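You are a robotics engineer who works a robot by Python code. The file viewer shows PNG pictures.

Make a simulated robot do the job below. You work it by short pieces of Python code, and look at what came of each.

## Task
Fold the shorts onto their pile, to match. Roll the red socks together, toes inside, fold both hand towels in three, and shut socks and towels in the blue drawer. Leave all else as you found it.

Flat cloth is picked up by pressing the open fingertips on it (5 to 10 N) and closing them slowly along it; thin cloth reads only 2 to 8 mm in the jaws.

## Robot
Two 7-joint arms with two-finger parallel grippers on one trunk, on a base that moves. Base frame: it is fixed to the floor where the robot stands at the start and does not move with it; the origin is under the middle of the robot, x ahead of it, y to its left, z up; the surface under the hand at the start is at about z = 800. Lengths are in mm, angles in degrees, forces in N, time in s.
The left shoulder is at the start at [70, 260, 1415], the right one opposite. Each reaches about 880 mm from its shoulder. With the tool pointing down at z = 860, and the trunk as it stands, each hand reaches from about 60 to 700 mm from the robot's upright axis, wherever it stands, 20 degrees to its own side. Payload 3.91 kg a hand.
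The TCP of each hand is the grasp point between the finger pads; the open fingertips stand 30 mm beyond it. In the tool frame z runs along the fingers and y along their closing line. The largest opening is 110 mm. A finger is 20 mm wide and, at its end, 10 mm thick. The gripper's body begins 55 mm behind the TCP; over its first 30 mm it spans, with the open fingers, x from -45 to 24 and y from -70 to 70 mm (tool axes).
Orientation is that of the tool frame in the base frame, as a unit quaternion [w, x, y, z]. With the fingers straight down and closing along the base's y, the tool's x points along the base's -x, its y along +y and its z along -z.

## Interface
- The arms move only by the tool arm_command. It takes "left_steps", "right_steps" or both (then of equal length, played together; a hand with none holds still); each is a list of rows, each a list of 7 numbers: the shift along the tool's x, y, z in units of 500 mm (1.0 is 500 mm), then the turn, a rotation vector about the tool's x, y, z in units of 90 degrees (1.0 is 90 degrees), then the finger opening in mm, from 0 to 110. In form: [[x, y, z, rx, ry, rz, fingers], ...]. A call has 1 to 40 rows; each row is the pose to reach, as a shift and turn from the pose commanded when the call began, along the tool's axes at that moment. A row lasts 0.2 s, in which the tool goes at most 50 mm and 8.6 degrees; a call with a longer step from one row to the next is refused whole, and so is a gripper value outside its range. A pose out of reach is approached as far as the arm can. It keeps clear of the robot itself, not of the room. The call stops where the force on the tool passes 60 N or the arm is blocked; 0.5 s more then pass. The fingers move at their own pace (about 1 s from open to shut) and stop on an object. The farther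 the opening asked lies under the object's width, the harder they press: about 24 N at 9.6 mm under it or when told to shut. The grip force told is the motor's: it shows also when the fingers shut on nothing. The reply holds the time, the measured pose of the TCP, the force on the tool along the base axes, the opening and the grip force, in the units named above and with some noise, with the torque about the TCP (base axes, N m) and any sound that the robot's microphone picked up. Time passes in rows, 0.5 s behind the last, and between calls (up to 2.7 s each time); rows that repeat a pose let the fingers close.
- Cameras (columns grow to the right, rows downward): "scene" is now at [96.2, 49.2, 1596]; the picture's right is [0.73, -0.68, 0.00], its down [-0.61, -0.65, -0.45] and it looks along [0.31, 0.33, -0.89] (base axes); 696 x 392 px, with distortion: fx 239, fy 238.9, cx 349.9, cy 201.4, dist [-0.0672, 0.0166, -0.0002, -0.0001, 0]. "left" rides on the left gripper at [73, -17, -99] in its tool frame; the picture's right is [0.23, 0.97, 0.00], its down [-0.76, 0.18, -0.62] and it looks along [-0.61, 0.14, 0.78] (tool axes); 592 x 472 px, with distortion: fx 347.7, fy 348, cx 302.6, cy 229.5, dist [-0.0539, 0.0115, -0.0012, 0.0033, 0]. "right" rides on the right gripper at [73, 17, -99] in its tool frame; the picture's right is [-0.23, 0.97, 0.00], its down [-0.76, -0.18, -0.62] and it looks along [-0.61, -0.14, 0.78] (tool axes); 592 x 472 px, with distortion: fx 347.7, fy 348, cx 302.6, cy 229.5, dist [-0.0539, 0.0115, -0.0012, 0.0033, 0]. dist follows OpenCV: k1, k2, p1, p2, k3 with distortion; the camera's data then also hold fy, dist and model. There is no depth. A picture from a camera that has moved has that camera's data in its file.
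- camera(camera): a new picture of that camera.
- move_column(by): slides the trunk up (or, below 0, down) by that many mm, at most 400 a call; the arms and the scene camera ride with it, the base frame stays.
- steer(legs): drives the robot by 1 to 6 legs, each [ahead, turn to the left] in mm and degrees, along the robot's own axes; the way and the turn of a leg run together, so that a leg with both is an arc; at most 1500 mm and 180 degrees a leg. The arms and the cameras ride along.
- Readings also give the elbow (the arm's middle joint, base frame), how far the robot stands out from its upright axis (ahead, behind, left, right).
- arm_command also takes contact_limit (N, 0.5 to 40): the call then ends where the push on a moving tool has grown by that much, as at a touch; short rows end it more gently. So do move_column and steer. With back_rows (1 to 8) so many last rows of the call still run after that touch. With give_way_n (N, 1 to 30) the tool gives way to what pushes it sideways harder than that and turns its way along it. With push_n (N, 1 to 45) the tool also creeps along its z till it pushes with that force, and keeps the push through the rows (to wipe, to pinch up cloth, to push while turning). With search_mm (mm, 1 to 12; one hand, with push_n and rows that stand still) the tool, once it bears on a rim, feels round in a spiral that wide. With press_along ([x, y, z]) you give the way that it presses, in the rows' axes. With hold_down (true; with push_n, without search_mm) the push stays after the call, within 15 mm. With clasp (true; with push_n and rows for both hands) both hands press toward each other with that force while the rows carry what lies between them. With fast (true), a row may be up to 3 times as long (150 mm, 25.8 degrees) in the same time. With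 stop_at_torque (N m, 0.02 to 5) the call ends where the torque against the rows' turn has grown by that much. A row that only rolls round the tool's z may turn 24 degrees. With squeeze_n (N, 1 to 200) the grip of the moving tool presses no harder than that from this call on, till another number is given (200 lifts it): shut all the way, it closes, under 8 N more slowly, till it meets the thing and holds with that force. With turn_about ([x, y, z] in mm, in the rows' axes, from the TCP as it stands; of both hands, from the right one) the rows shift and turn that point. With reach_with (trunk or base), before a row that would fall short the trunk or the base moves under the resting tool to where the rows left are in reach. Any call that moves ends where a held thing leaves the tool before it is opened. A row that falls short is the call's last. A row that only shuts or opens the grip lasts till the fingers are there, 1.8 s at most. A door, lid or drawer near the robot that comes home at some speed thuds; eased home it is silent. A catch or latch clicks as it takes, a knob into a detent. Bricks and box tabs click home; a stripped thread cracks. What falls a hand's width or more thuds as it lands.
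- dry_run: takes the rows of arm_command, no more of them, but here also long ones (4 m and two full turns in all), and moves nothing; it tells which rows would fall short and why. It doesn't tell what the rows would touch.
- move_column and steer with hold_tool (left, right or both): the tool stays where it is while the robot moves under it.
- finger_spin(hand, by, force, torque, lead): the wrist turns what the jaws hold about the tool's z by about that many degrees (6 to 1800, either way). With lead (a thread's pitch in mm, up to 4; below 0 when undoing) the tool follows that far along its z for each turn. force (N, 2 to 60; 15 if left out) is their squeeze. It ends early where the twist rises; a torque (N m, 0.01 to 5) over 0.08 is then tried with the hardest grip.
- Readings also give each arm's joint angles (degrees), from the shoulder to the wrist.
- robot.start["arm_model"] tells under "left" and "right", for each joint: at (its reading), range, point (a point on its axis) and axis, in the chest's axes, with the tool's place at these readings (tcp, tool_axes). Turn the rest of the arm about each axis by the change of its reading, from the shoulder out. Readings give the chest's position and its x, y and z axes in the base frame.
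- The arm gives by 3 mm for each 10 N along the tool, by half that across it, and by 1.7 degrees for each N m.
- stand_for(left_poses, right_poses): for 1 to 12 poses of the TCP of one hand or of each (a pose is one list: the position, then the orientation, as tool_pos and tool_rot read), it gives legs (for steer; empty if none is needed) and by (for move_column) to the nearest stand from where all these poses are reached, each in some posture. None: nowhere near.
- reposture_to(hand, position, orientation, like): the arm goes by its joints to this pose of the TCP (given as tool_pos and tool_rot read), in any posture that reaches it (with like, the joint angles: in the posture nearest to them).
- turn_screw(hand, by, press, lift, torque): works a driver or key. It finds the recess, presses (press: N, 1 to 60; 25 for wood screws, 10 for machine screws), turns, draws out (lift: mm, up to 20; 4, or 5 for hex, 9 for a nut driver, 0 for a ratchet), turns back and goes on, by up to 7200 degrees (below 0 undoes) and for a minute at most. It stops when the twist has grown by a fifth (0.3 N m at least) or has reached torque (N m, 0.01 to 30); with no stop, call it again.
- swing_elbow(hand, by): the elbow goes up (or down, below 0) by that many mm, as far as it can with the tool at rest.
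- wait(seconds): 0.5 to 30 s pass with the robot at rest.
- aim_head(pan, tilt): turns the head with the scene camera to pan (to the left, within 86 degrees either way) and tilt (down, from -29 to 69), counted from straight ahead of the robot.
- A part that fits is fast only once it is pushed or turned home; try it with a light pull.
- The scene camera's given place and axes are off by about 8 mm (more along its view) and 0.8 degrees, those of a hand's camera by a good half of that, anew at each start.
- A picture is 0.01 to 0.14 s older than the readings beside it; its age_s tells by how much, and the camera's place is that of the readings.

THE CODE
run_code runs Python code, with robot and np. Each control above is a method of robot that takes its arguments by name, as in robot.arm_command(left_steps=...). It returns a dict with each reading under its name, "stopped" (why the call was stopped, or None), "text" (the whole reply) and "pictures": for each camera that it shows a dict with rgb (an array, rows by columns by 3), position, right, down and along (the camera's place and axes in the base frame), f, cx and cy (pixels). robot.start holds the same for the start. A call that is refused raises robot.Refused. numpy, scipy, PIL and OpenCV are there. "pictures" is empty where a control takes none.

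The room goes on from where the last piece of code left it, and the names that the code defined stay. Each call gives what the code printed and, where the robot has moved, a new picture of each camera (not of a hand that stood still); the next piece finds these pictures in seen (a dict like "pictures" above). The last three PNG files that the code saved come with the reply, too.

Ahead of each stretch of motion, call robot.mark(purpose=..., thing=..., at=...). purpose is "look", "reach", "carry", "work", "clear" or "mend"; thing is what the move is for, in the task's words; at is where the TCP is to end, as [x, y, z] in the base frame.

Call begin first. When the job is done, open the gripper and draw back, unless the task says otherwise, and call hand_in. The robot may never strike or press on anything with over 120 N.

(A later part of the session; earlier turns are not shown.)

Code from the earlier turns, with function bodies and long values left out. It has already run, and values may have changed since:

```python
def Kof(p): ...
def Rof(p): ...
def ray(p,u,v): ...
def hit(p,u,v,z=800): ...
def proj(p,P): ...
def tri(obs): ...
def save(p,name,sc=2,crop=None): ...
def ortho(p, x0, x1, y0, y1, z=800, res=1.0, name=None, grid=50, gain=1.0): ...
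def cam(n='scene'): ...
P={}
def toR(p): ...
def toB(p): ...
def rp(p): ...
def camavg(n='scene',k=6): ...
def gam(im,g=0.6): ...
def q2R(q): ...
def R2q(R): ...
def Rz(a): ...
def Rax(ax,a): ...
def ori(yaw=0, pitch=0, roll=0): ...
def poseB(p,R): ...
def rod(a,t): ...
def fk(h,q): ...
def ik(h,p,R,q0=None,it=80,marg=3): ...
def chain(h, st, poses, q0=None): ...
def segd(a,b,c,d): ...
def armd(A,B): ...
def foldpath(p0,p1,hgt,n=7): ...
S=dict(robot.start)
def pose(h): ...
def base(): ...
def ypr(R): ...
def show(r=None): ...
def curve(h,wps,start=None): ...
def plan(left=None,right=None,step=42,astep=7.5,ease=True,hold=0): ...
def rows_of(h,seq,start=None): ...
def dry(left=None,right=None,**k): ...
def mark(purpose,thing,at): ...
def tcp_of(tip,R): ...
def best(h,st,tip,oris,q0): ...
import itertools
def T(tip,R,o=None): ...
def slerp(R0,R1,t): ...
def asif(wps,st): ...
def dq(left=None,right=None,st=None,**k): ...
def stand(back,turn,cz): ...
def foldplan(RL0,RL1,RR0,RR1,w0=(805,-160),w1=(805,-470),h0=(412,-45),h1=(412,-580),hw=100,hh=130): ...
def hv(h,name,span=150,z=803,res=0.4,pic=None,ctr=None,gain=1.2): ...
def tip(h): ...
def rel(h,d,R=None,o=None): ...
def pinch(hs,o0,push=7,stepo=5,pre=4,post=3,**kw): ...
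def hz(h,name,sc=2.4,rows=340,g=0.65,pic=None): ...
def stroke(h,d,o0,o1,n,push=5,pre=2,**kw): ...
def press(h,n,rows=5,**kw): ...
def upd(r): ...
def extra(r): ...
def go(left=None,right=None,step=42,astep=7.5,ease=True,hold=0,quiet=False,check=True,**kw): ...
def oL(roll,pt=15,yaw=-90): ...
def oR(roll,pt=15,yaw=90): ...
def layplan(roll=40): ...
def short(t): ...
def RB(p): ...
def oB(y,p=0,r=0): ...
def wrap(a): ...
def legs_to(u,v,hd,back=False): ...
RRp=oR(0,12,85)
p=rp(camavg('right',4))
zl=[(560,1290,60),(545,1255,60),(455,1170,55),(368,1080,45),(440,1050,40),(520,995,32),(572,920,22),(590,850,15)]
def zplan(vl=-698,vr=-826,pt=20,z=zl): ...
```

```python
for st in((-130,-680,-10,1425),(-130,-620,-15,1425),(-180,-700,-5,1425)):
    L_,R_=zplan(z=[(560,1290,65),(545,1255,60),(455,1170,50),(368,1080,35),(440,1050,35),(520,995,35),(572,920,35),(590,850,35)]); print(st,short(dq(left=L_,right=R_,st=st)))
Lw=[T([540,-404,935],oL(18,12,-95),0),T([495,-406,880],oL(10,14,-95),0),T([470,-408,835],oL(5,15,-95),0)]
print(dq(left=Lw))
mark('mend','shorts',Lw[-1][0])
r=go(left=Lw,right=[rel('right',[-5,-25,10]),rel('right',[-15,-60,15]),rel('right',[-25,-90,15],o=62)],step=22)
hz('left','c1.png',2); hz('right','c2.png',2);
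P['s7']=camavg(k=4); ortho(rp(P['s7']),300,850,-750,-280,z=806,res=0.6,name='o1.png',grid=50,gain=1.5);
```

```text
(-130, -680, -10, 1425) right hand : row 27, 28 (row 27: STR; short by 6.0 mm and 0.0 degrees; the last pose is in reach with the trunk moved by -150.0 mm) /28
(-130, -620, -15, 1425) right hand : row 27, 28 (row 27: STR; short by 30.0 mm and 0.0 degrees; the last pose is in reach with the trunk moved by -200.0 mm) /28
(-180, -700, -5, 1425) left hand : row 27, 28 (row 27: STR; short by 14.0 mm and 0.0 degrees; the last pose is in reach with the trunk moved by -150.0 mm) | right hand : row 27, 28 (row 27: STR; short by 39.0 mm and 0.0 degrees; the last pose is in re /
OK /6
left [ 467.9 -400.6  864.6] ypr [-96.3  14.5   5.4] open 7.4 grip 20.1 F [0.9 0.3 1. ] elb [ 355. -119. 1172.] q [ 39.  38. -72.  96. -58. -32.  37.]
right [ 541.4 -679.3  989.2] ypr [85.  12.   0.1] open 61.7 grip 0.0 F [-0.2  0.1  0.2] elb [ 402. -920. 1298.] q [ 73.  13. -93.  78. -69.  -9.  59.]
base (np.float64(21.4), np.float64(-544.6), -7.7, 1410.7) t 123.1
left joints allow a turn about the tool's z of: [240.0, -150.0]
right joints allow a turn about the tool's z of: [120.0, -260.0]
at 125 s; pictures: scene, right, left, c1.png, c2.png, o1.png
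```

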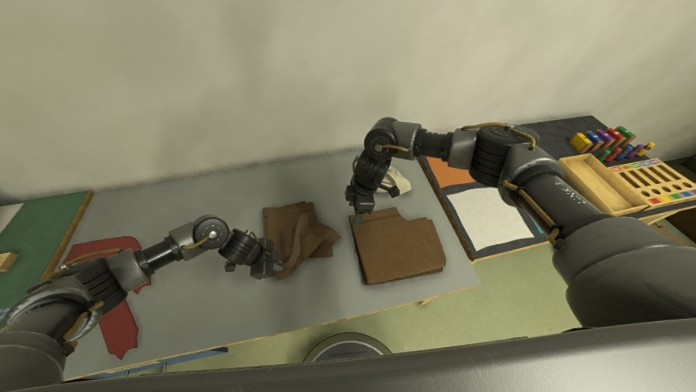

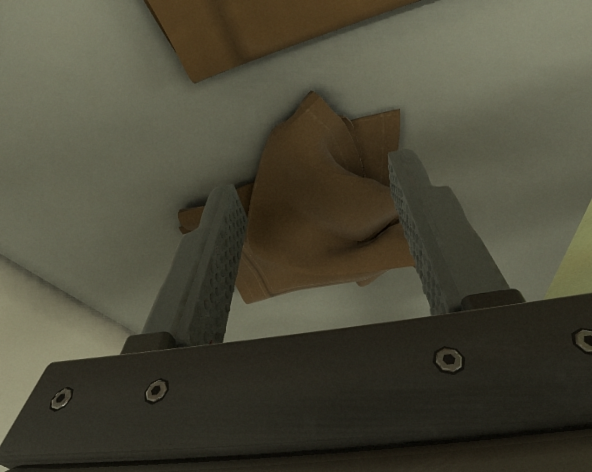

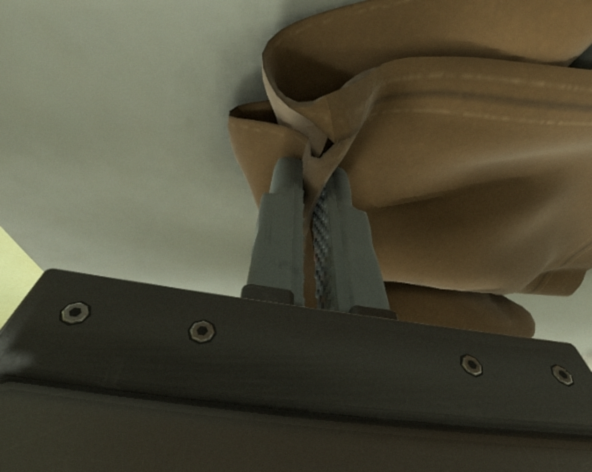

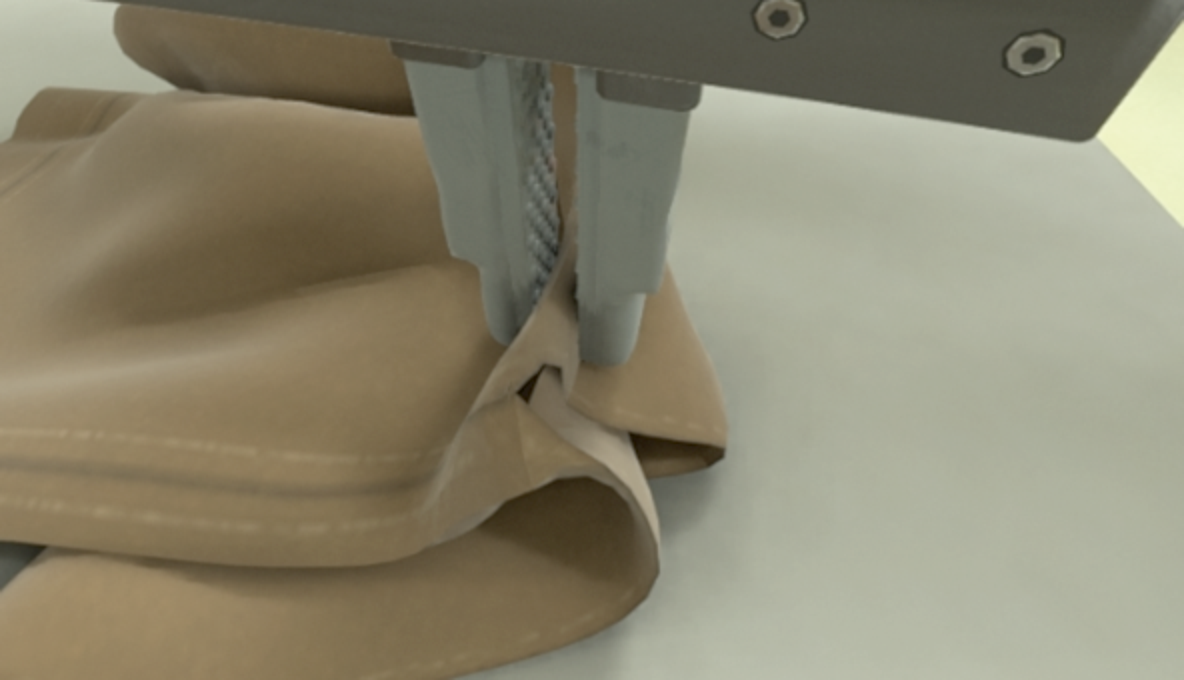

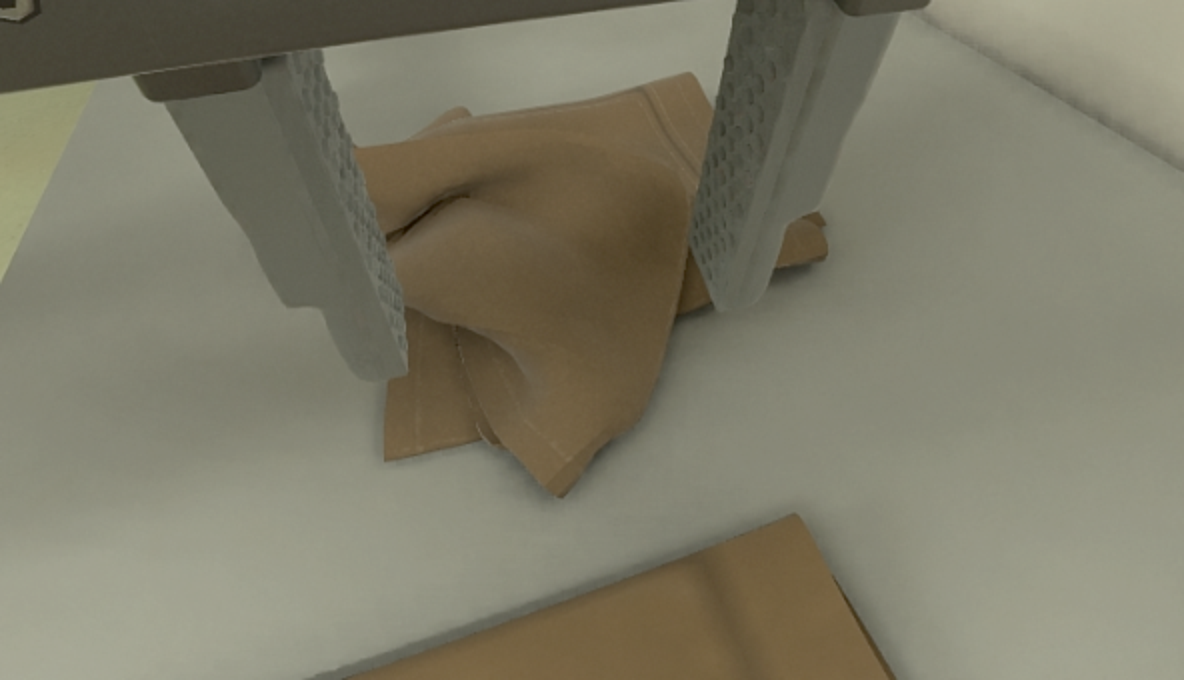

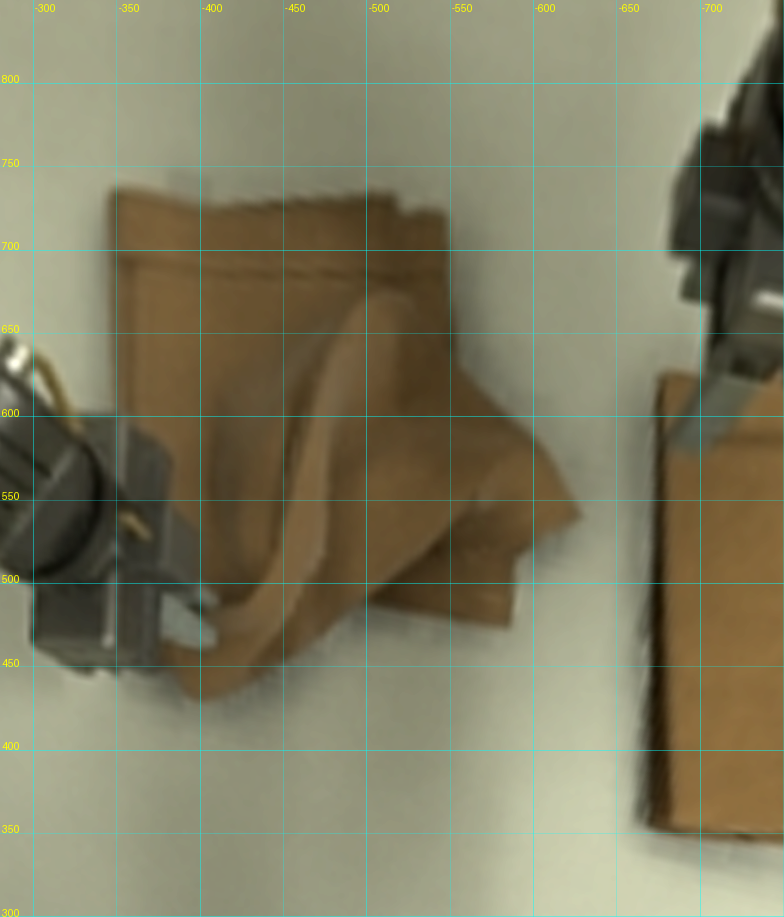

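```python
mark('mend','shorts',tcp_of([712,-372,850],oL(0,20)))
r=go(left=[rel('left',[0,0,3],o=40),rel('left',[5,5,40],o=55),T([560,-400,915],oL(0,20,-100),62)],step=22,quiet=True)
r=upd(robot.steer(legs=[[110,12]])); show(r)
RLp=oL(-3,18,-90); RRp=oR(-3,20,90)
Lw=[T([716,-374,850],RLp,64)]; Rw=[T([718,-494,850],RRp,64)]
print(dq(left=Lw+[T([716,-374,805],RLp,64)],right=Rw+[T([718,-494,805],RRp,64)]))
```

```text
left [ 625.9 -285.   944.1] ypr [-88.1  20.2  -0.1] open 61.9 grip 0.0 F [-0.  -0.1  0.1] elb [ 429.  -70. 1227.] q [ 53.  36. -67.  80. -72. -11.  30.]
right [ 665.5 -572.6  989.8] ypr [97.  12.1 -0. ] open 61.7 grip 0.0 F [-0.5  0.4 -0.6] elb [ 581. -837. 1298.] q [ 73.  13. -93.  78. -69.  -9.  59.]
base (np.float64(128.9), np.float64(-555.8), 4.3, 1410.7) t 129.4
OK /6
at 129 s; pictures: scene, right, left
```

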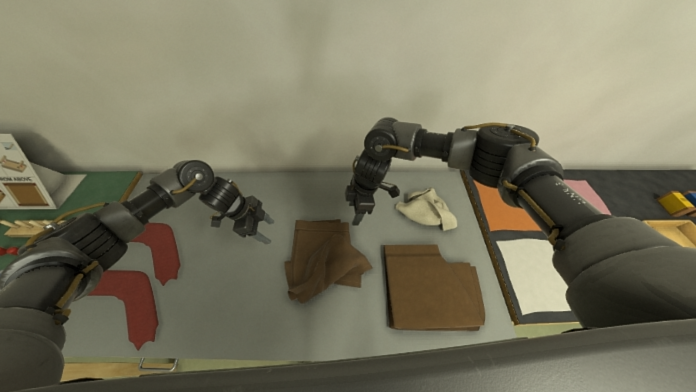

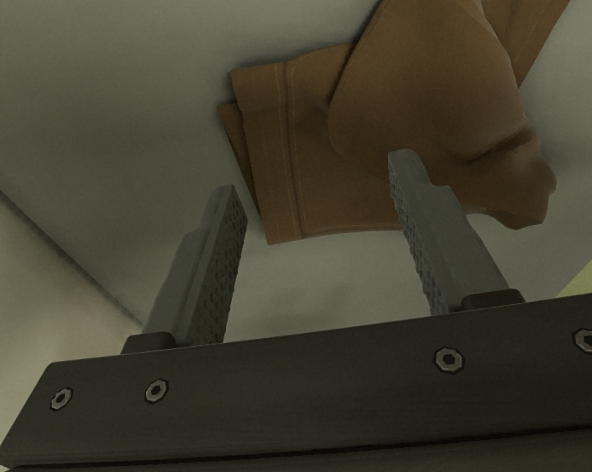

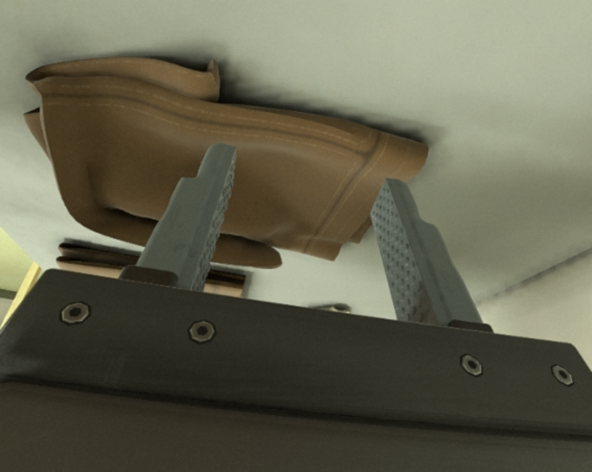

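```python
pr_=rp(camavg('right',4)); pl_=rp(camavg('left',4)); P['s12']=camavg(k=8); ps=rp(P['s12'])
print('lower corner',tri([(pr_,218,105),(pl_,360,243)]))
print('top corner',tri([(pr_,230,70),(pl_,335,260)]))
print('fold end',tri([(pr_,269,243),(pl_,428,148)]))
ortho(pr_,600,800,-600,-320,z=806,res=0.35,name='o1.png',grid=20,gain=1.8)
ortho(ps,300,850,-1050,-280,z=824,res=0.7,name='o2.png',grid=50,gain=1.3)
```

```text
lower corner (array([ 738.7, -515.7,  802.5]), [4.1895371434725455, 4.189537143472753])
top corner (array([ 719. , -548.8,  813.4]), [4.450436180456863, 4.450436180456866])
fold end (array([ 723.5, -342.3,  819. ]), [2.1217254673543957, 2.121725467354437])
at 129 s; pictures: o1.png, o2.png
```

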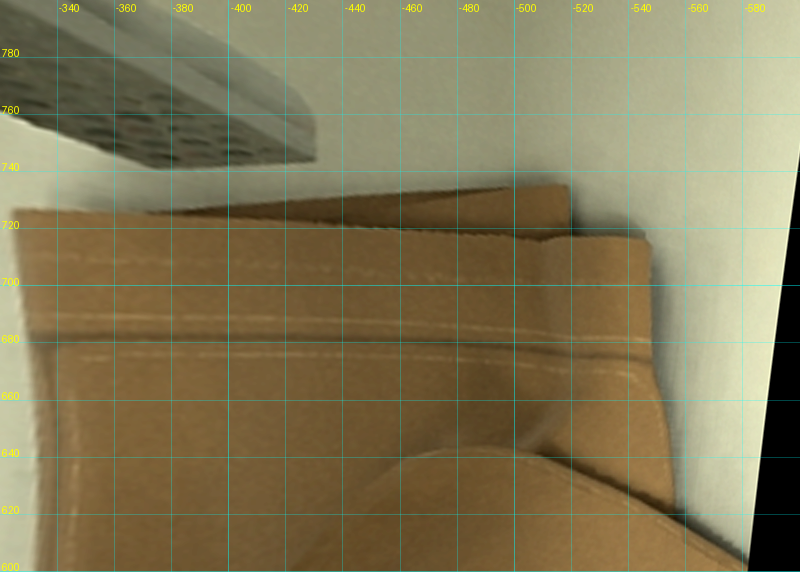

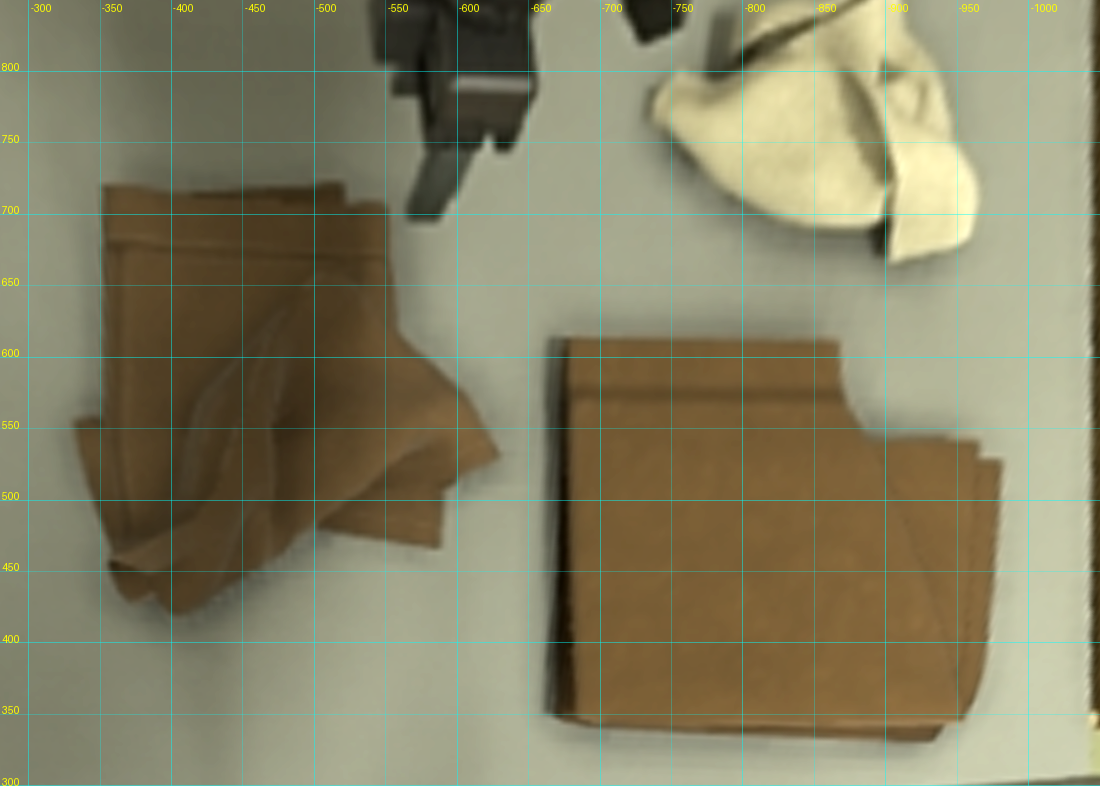

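```python
def pinch2(ops,push=7,n=7,pre=2,post=2,**kw):
    hs=list(ops); al=np.mean([pose(h)[1].T@np.array([0,0,-1.]) for h in hs],0); al/=np.linalg.norm(al)
    st={h+'_steps':[[0,0,0,0,0,0,float(o)] for o in [ops[h]]*pre+list(np.linspace(ops[h],0,n+1)[1:])+[0]*post] for h in hs}
    r=upd(robot.arm_command(**st,push_n=push,press_along=[float(x) for x in al],**kw))
    for h in hs: S[h+'_cmd_open']=0
    show(r); print([tip(h) for h in hs]); return r
mark('mend','shorts',tcp_of([705,-376,806],RLp))
r=go(left=[T([700,-368,860],RLp,64),T([705,-376,822],RLp,64)],right=[T([705,-505,870],RRp,72),T([708,-496,822],RRp,72)],quiet=True)
r=go(left=[rel('left',[0,0,-20])],right=[rel('right',[0,0,-20])],step=8,ease=False,contact_limit=3,quiet=True); print(tip('left'),tip('right'))
r=pinch2({'left':64,'right':72},push=8,n=8,pre=3)
hz('left','c1.png',2); hz('right','c2.png',2);
```

```text
[ 705.8 -375.2  807. ] [ 709.5 -495.6  806.4]
left [ 707.8 -366.4  836.2] ypr [-89.2  18.2  -3.1] open 10.6 grip 22.9 F [-0.7 -0.   9.4] elb [ 506. -304. 1215.] q [  61.   -2. -119.   15.  -47.   34.   29.]
right [ 709.5 -504.6  836. ] ypr [88.8 20.2  3.5] open 10.6 grip 21.3 F [-1.6  1.4  6.6] elb [ 505. -665. 1206.] q [  59.  -16. -141.   13.  -27.   39.   70.]
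base (np.float64(128.6), np.float64(-555.9), 4.3, 1410.3) t 137.9
left_mean force: [-0.56, -0.32, 7.94]
right_mean force: [-2.3, -0.16, 8.0]
left joints allow a turn about the tool's z of: [230.0, -140.0]
right joints allow a turn about the tool's z of: [100.0, -250.0]
[array([ 706.3, -375.8,  807.7]), array([ 707.9, -494.3,  807.9])]
at 139 s; pictures: scene, right, left, c1.png, c2.png
```

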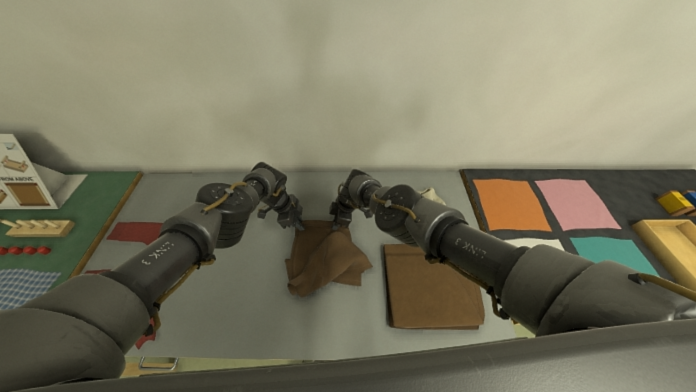

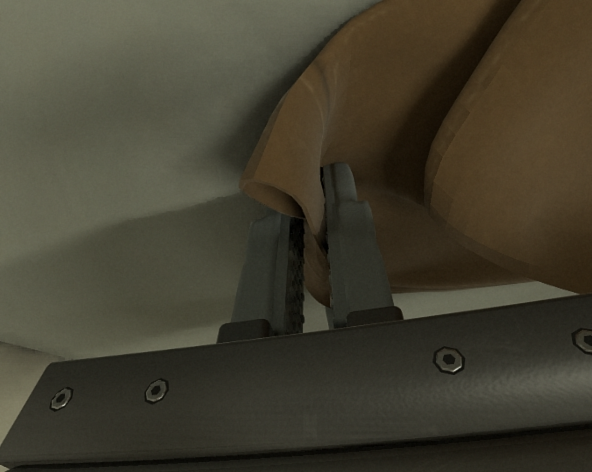

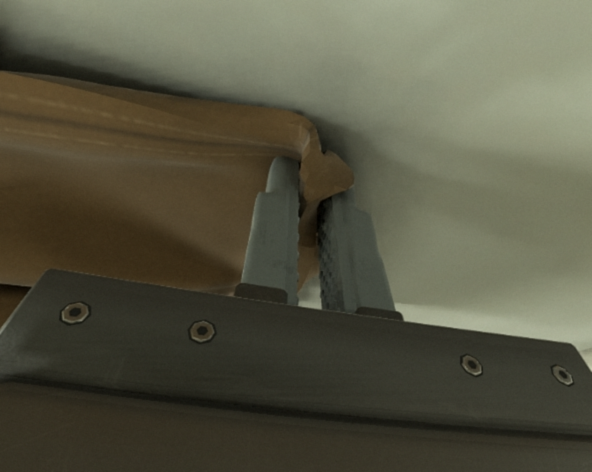

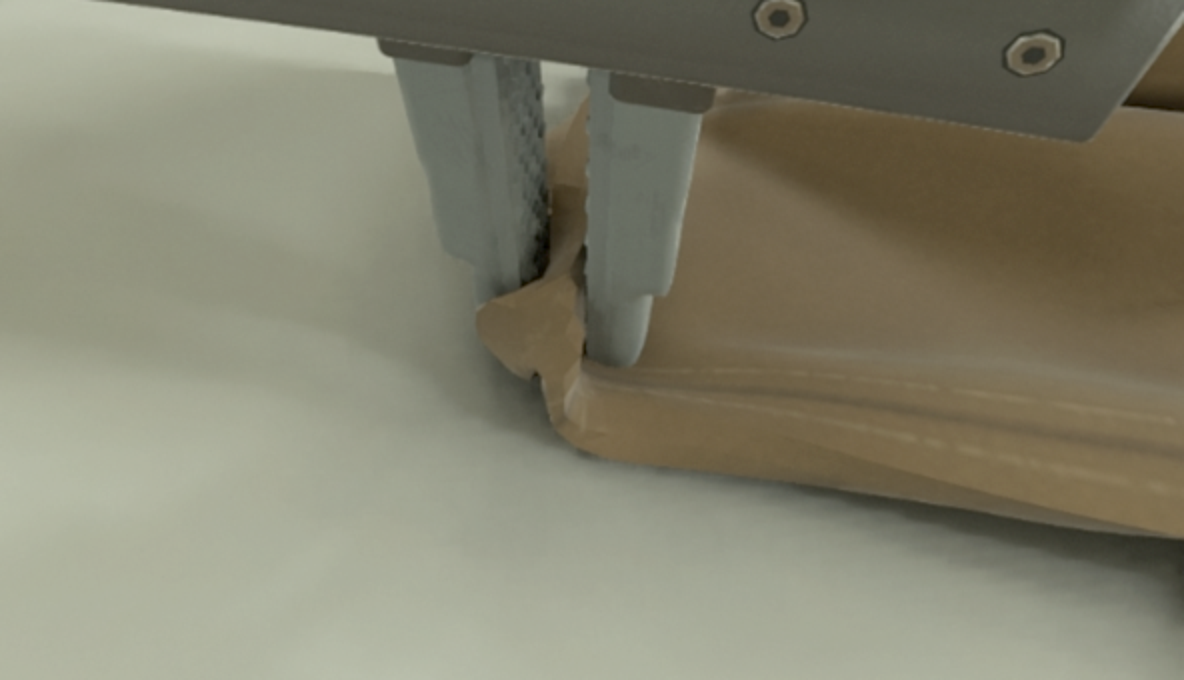

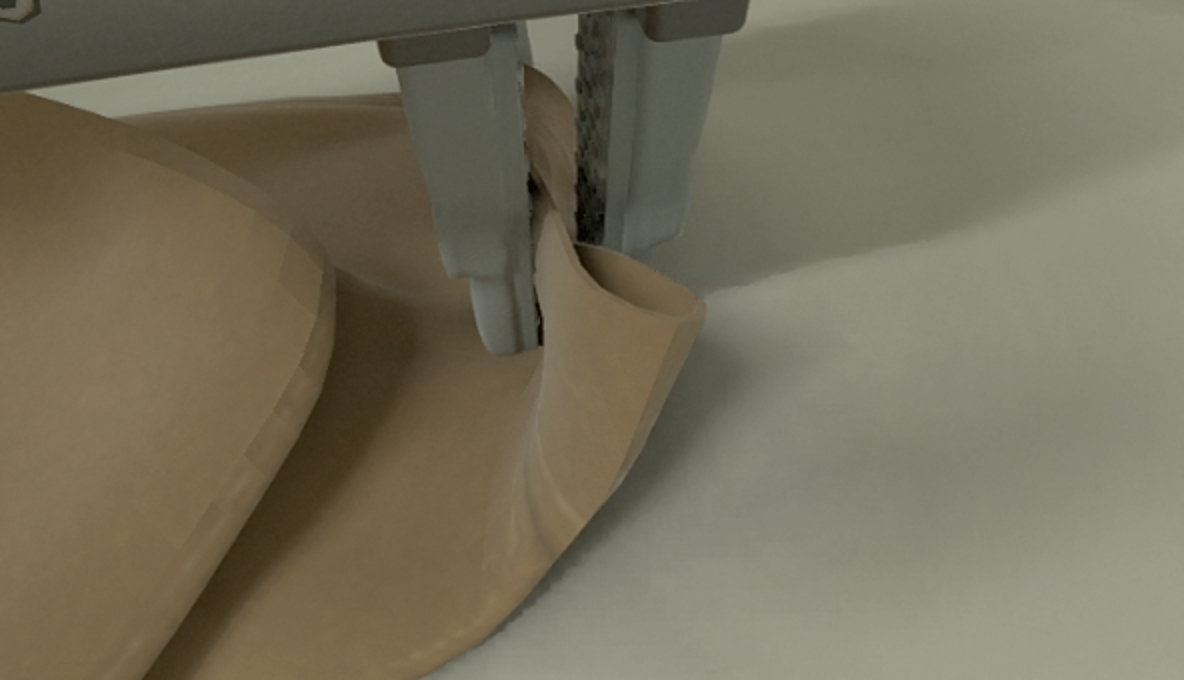

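```python
vl,vr=tip('left')[1],tip('right')[1]
up=[(700,850,8),(685,1000,35),(700,1150,52),(730,1300,62)]
Lw=[T([u,vl,z],oL(r,18),0) for u,z,r in up]; Rw=[T([u+1.5,vr,z],oR(r,20),0) for u,z,r in up]
t=dq(left=Lw,right=Rw,step=30); print(t)
if t.startswith('OK'):
    mark('carry','shorts',Lw[-1][0])
    r=go(left=Lw,right=Rw,step=30)
    hz('left','c1.png',2); hz('right','c2.png',2);
    P['s7']=camavg(k=4); save(gam(P['s7']['rgb'],.7),'c3.png',4,(180,80,500,340))
```

```text
OK /18
left [ 705.7 -368.5 1310.1] ypr [-105.7    8.1   62.9] open 8.9 grip 18.7 F [-0.3  0.7 -0.4] elb [ 471.  -47. 1392.] q [ 85.  40. -71. 126. -66. -47.  54.]
right [ 705.5 -502.5 1309.1] ypr [107.6   8.7 -63.6] open 9.0 grip 17.9 F [ 1.2 -1.3 -3.2] elb [ 567. -779. 1560.] q [ 115.    4. -109.  117.  -69.  -49.  106.]
base (np.float64(128.7), np.float64(-555.9), 4.3, 1409.5) t 143.4
left joints allow a turn about the tool's z of: [220.0, -120.0]
right joints allow a turn about the tool's z of: [70.0, -270.0]
at 148 s; pictures: scene, right, left, c1.png, c2.png, c3.png
```

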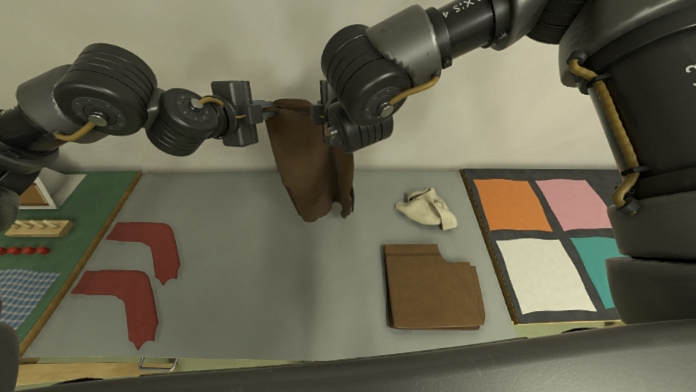

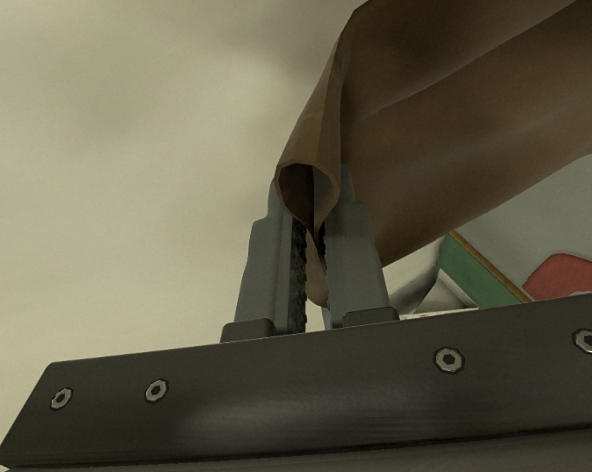

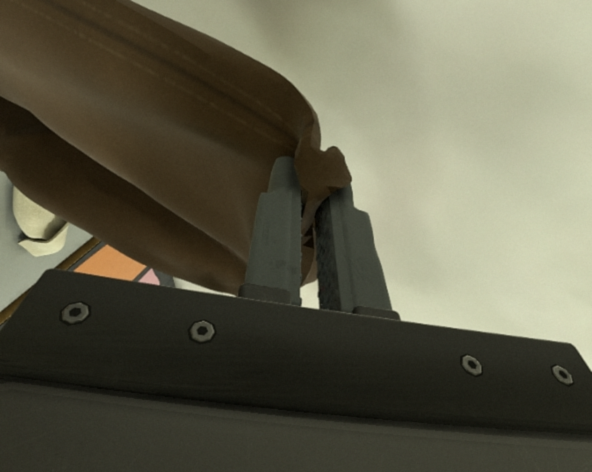

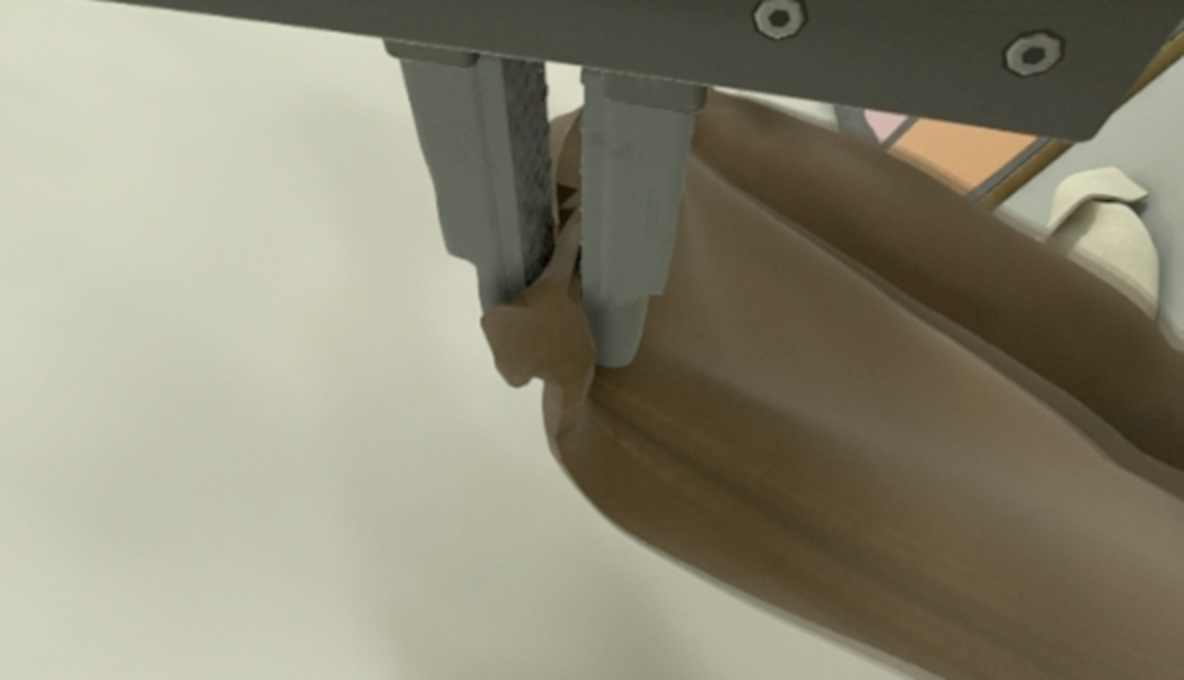

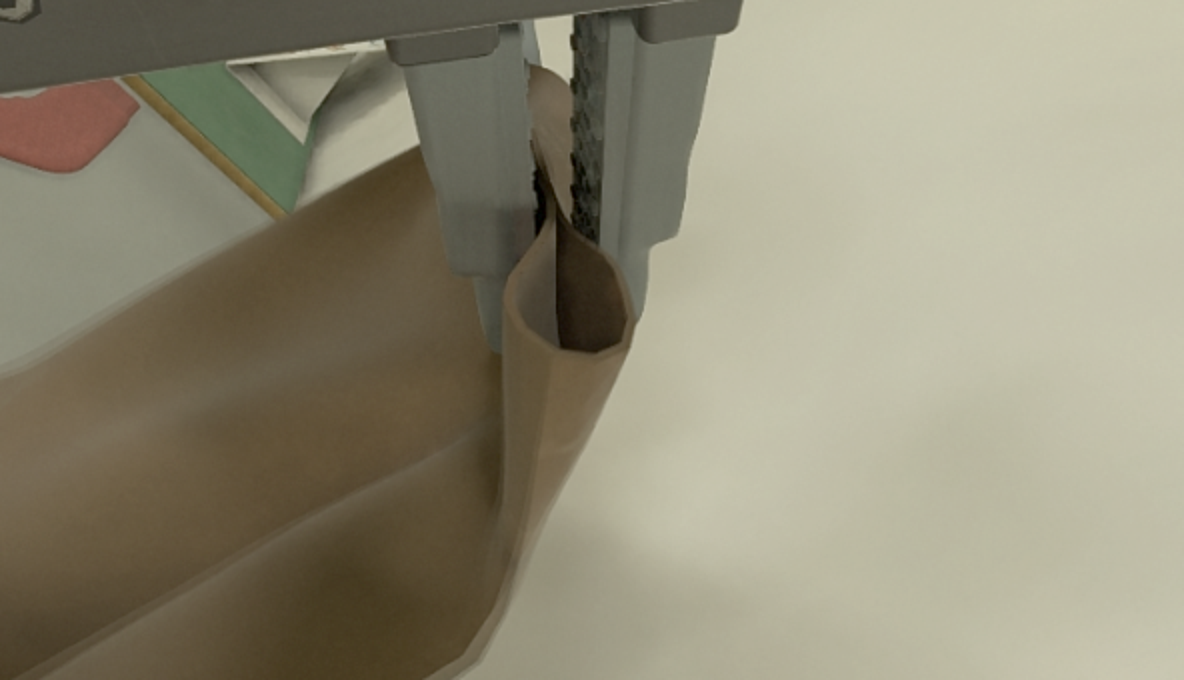

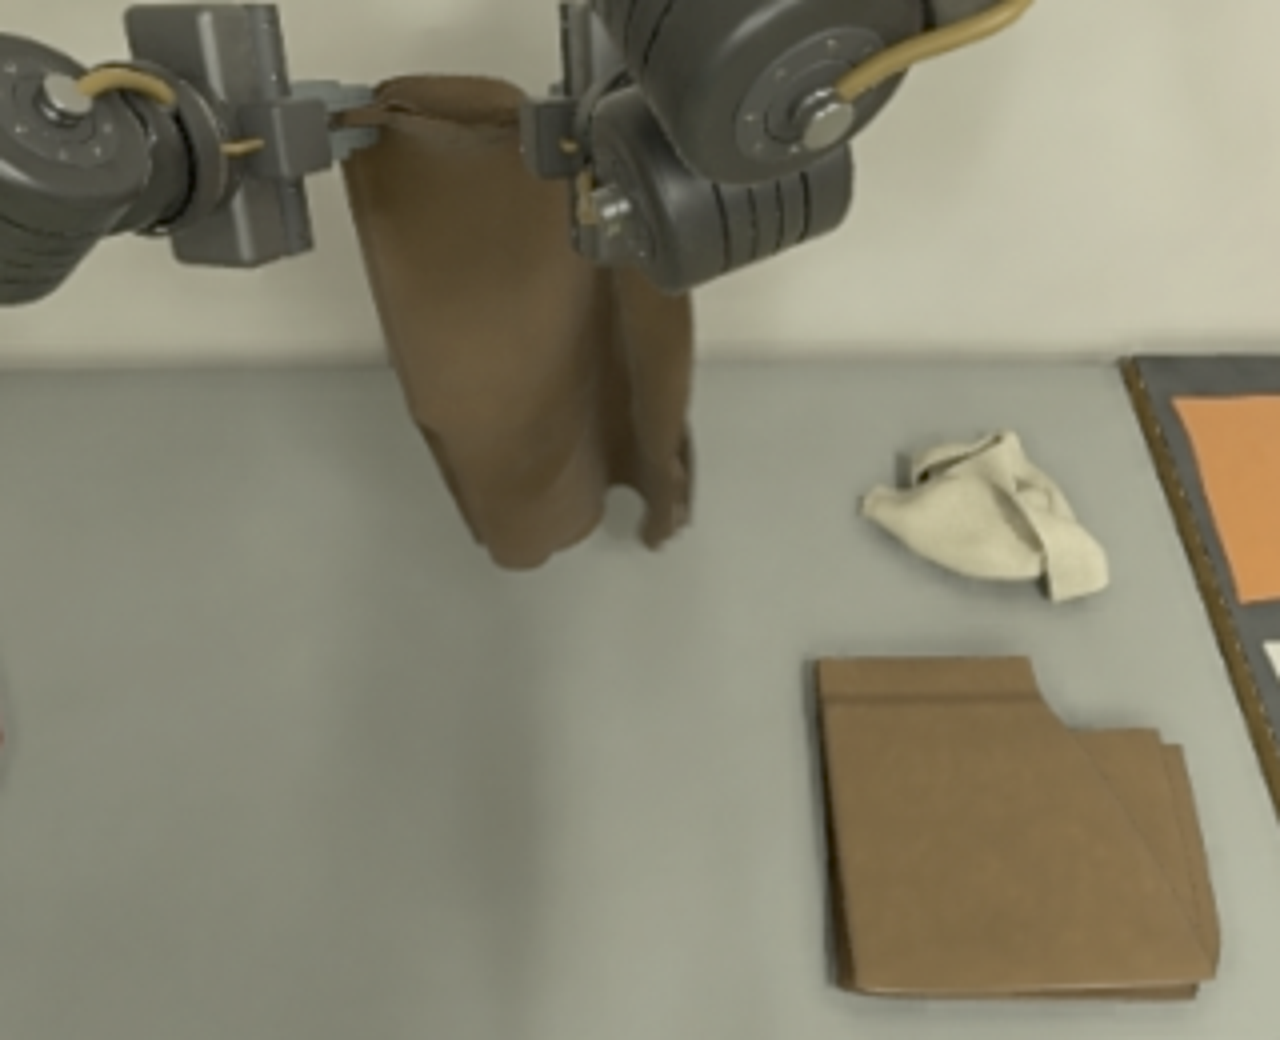

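```python
def both(c,lean,tilt=0,yaw=0,half=59.3,o=0):
    # c: middle of the two fingertips; tilt>0 lowers the right end
    G=Rz(yaw)@Rax([1,0,0],tilt); c=np.array(c,float)
    return T(c+G@[0,half,0],G@oL(lean,18),o),T(c+G@[1.5,-half,0],G@oR(lean,20),o)
def seq(ws): 
    z=[both(*w) for w in ws]; return dict(left=[a for a,b in z],right=[b for a,b in z])
w=seq([([730,-435,1300],62,14)])
t=dq(**w); print(t)
r=go(**w,hold=3)
P['s7']=camavg(k=4); save(gam(P['s7']['rgb'],.7),'c3.png',5,(220,80,420,260))
```

```text
OK /3
left [ 705.1 -372.8 1329.2] ypr [-106.2   -5.2   59.4] open 8.8 grip 18.4 F [-0.3 -1.3 -1.2] elb [ 493.  -82. 1466.] q [ 99.  34. -82. 126. -78. -43.  63.]
right [ 707.4 -506.9 1295.8] ypr [109.2  22.7 -67.9] open 8.9 grip 17.6 F [ 0.9  0.1 -2.4] elb [ 583. -828. 1517.] q [ 108.   11. -109.  120.  -55.  -61.  100.]
base (np.float64(128.7), np.float64(-555.9), 4.3, 1409.4) t 151.0
left_mean force: [0.12, -0.82, -1.11]
right_mean force: [0.82, 0.33, -2.53]
left joints allow a turn about the tool's z of: [230.0, -110.0]
right joints allow a turn about the tool's z of: [90.0, -290.0]
at 153 s; pictures: scene, right, left, c3.png
```

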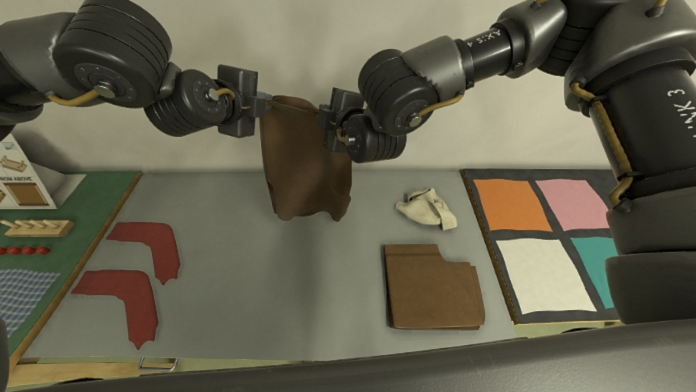

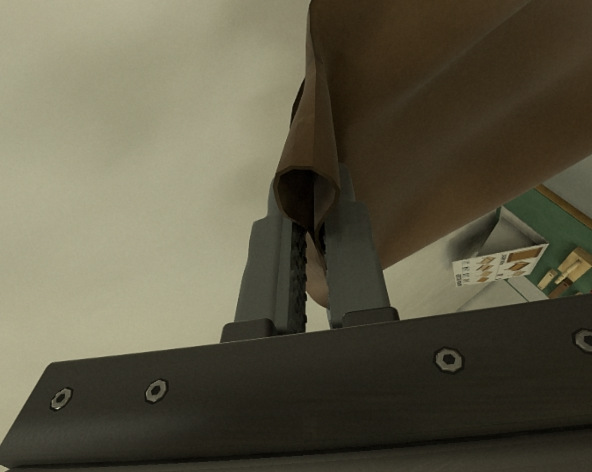

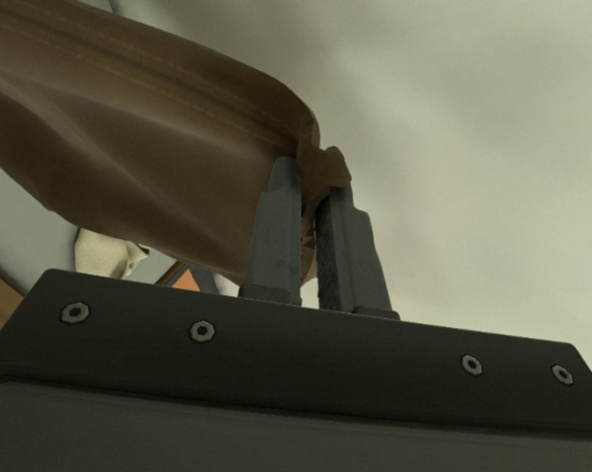

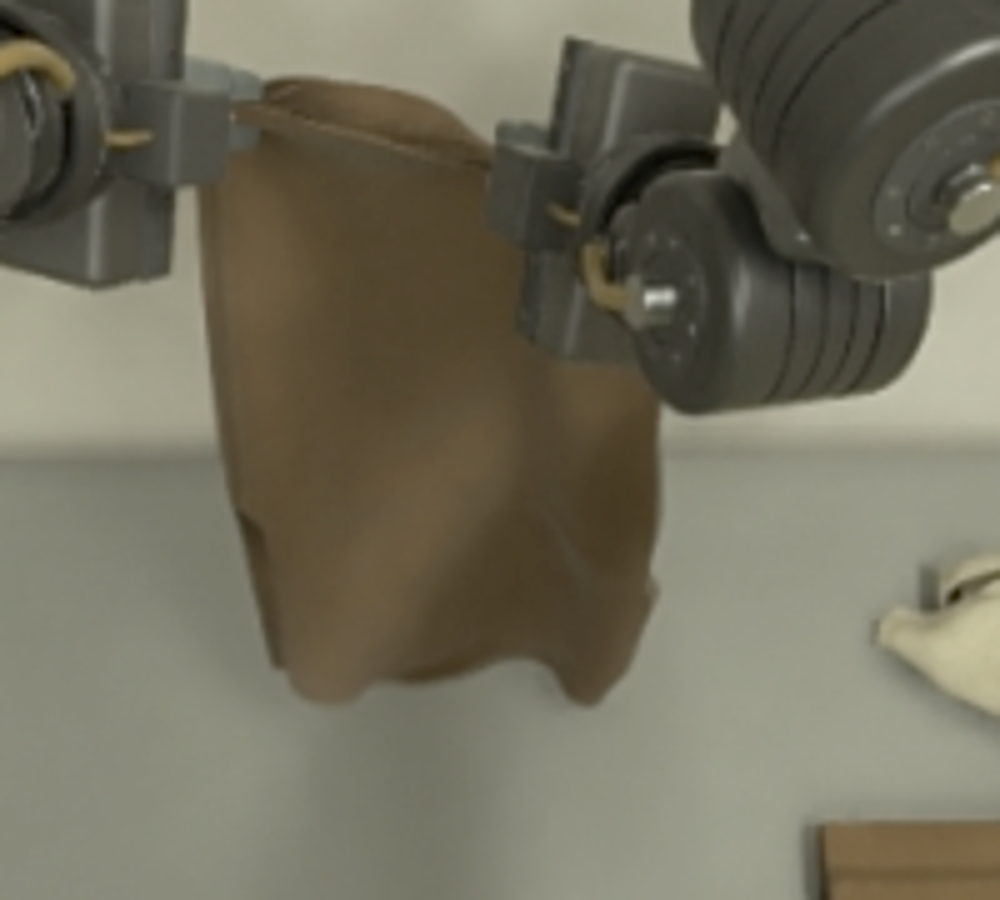

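```python
ps=rp(P['s7'])
def hitu(p,u,v,U0):
    d=ray(p,u,v);o=p['position'];return o+d*(U0-o[0])/d[0]
for nm,uv in dict(hemL=(275,213),crotch=(267,182),bulgeL=(286,221),valley=(324,211.5),bulgeR=(337.5,221.5),hemR=(351,198)).items(): print(nm,hitu(ps,*uv,735),hit(ps,*uv,890),hit(ps,*uv,860))
ZL=[([600,-835,1300],62,14),([585,-830,1268],60,13),([530,-800,1238],55,8),([450,-772,1172],48,2),([400,-764,1120],42,0),([352,-764,1066],35,0)]
ZL2=[([430,-764,1040],35,0),([505,-764,980],35,0),([550,-764,910],35,0),([563,-764,850],35,0)]
for st in((-130,-526,-18,1409),(-130,-690,-8,1409),(-110,-690,-8,1409),(-100,-720,-4,1409),(-100,-640,-14,1409)):
    print(st,short(dq(**seq(ZL+ZL2),st=st)))
```

```text
hemL [ 735.  -277.4  848.9] [ 708.9 -292.4  890. ] [ 727.9 -281.5  860. ]
crotch [ 735.  -298.8 1029.8] [ 851.6 -237.   890. ] [ 876.6 -223.7  860. ]
bulgeL [ 735.  -305.7  789.3] [ 675.9 -336.2  890. ] [ 693.5 -327.1  860. ]
valley [ 735.  -461.6  856.2] [ 713.3 -465.7  890. ] [ 732.5 -462.1  860. ]
bulgeR [ 735.  -508.4  781.8] [ 672.1 -514.   890. ] [ 689.5 -512.5  860. ]
hemR [ 735.  -561.1  939.8] [ 770.9 -561.8  890. ] [ 792.5 -562.3  860. ]
(-130, -526, -18, 1409) right hand : row 23, 24 (row 23: STR; short by 11.0 mm and 0.0 degrees; the last pose is in reach with the trunk moved by -50.0 mm) /24
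(-130, -690, -8, 1409) OK
(-110, -690, -8, 1409) OK
(-100, -720, -4, 1409) OK
(-100, -640, -14, 1409) OK
at 154 s; pictures: scene
```

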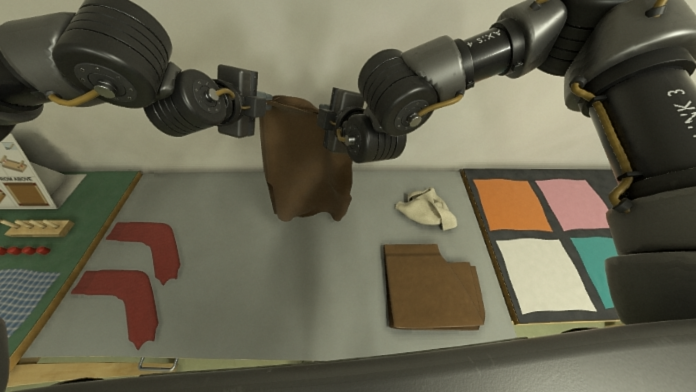

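```python
ZL=[([600,-845,1300],62,14),([585,-840,1268],60,13),([530,-808,1238],55,8),([450,-775,1172],48,2),([400,-764,1120],42,0),([352,-764,1066],35,0)]
t=short(dq(**seq(ZL+ZL2),st=(-102,-531,-17,1409))); print(t)
if t=='OK': legs=[[-234,-21]]
else: legs=legs_to(-100,-640,-14,True)
print(legs)
mark('carry','shorts',[600,-790,1320])
r=upd(robot.steer(legs=legs)); show(r)
print(dq(**seq(ZL+ZL2)))
```

```text
OK
[[-234, -21]]
left [ 504.1 -564.5 1328.1] ypr [-127.1   -5.    59.3] open 8.7 grip 17.8 F [-0.4 -0.9 -0.9] elb [ 409. -218. 1465.] q [ 99.  34. -82. 126. -78. -44.  63.]
right [ 458.3 -690.5 1295.3] ypr [ 88.2  22.6 -68. ] open 8.9 grip 18.5 F [ 1.  -0.3 -2.9] elb [ 226. -947. 1516.] q [ 108.   12. -109.  120.  -55.  -61.  100.]
base (np.float64(-98.7), np.float64(-530.4), -16.2, 1409.5) t 156.9
OK /24
at 157 s; pictures: scene, right, left
```

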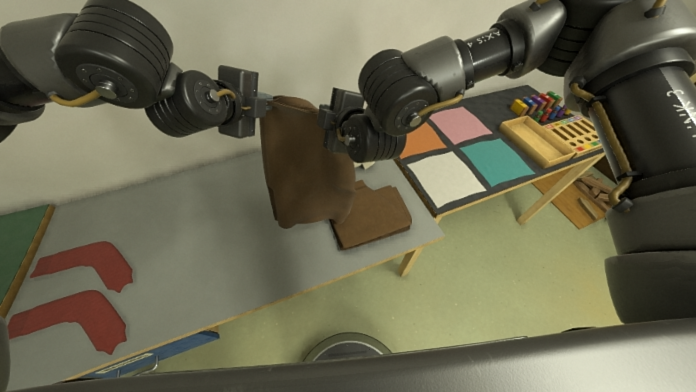

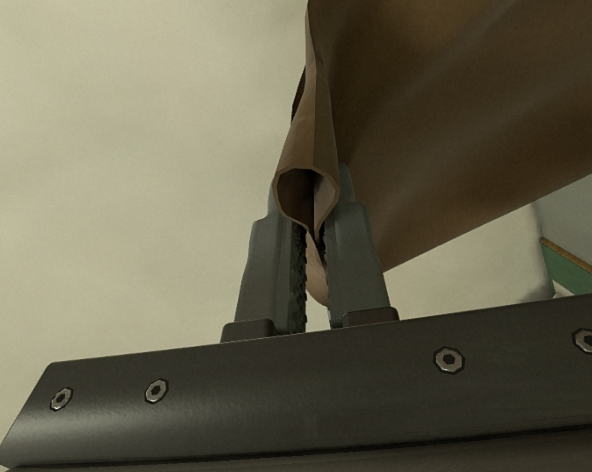

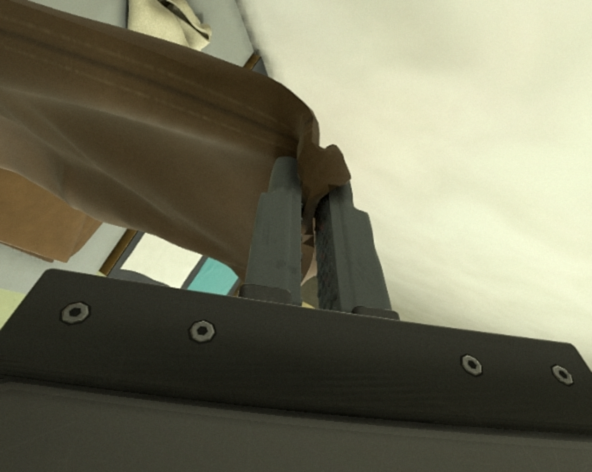

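```python
mark('carry','shorts',[563,-764,870])
r=go(**seq([([590,-843,1295],62,14)]),step=28,hold=2)
P['s7']=camavg(k=4); save(gam(P['s7']['rgb'],.7),'c3.png',5,(280,90,500,270))
ortho(rp(P['s7']),300,850,-1100,-550,z=835,res=0.7,name='o1.png',grid=50,gain=1.4);
```

```text
left [ 563.4 -780.1 1325.5] ypr [-105.9   -5.3   59.3] open 8.8 grip 18.0 F [-0.1 -0.4 -0.9] elb [ 347. -499. 1520.] q [ 109.  -11. -106.   67.  -71.  -34.   75.]
right [ 565.3 -913.4 1291.8] ypr [108.8  22.6 -68. ] open 8.8 grip 17.0 F [-0.5 -0.3 -2.3] elb [  127. -1096.  1450.] q [ 100.   39. -115.   85.   -2.    2.   33.]
base (np.float64(-98.7), np.float64(-530.4), -16.2, 1409.2) t 160.6
left_mean force: [0.51, -0.66, -0.88]
right_mean force: [-0.28, -0.72, -2.47]
left joints allow a turn about the tool's z of: [110.0, -290.0]
right joints allow a turn about the tool's z of: [200.0, -220.0]
at 162 s; pictures: scene, right, left, c3.png, o1.png
```

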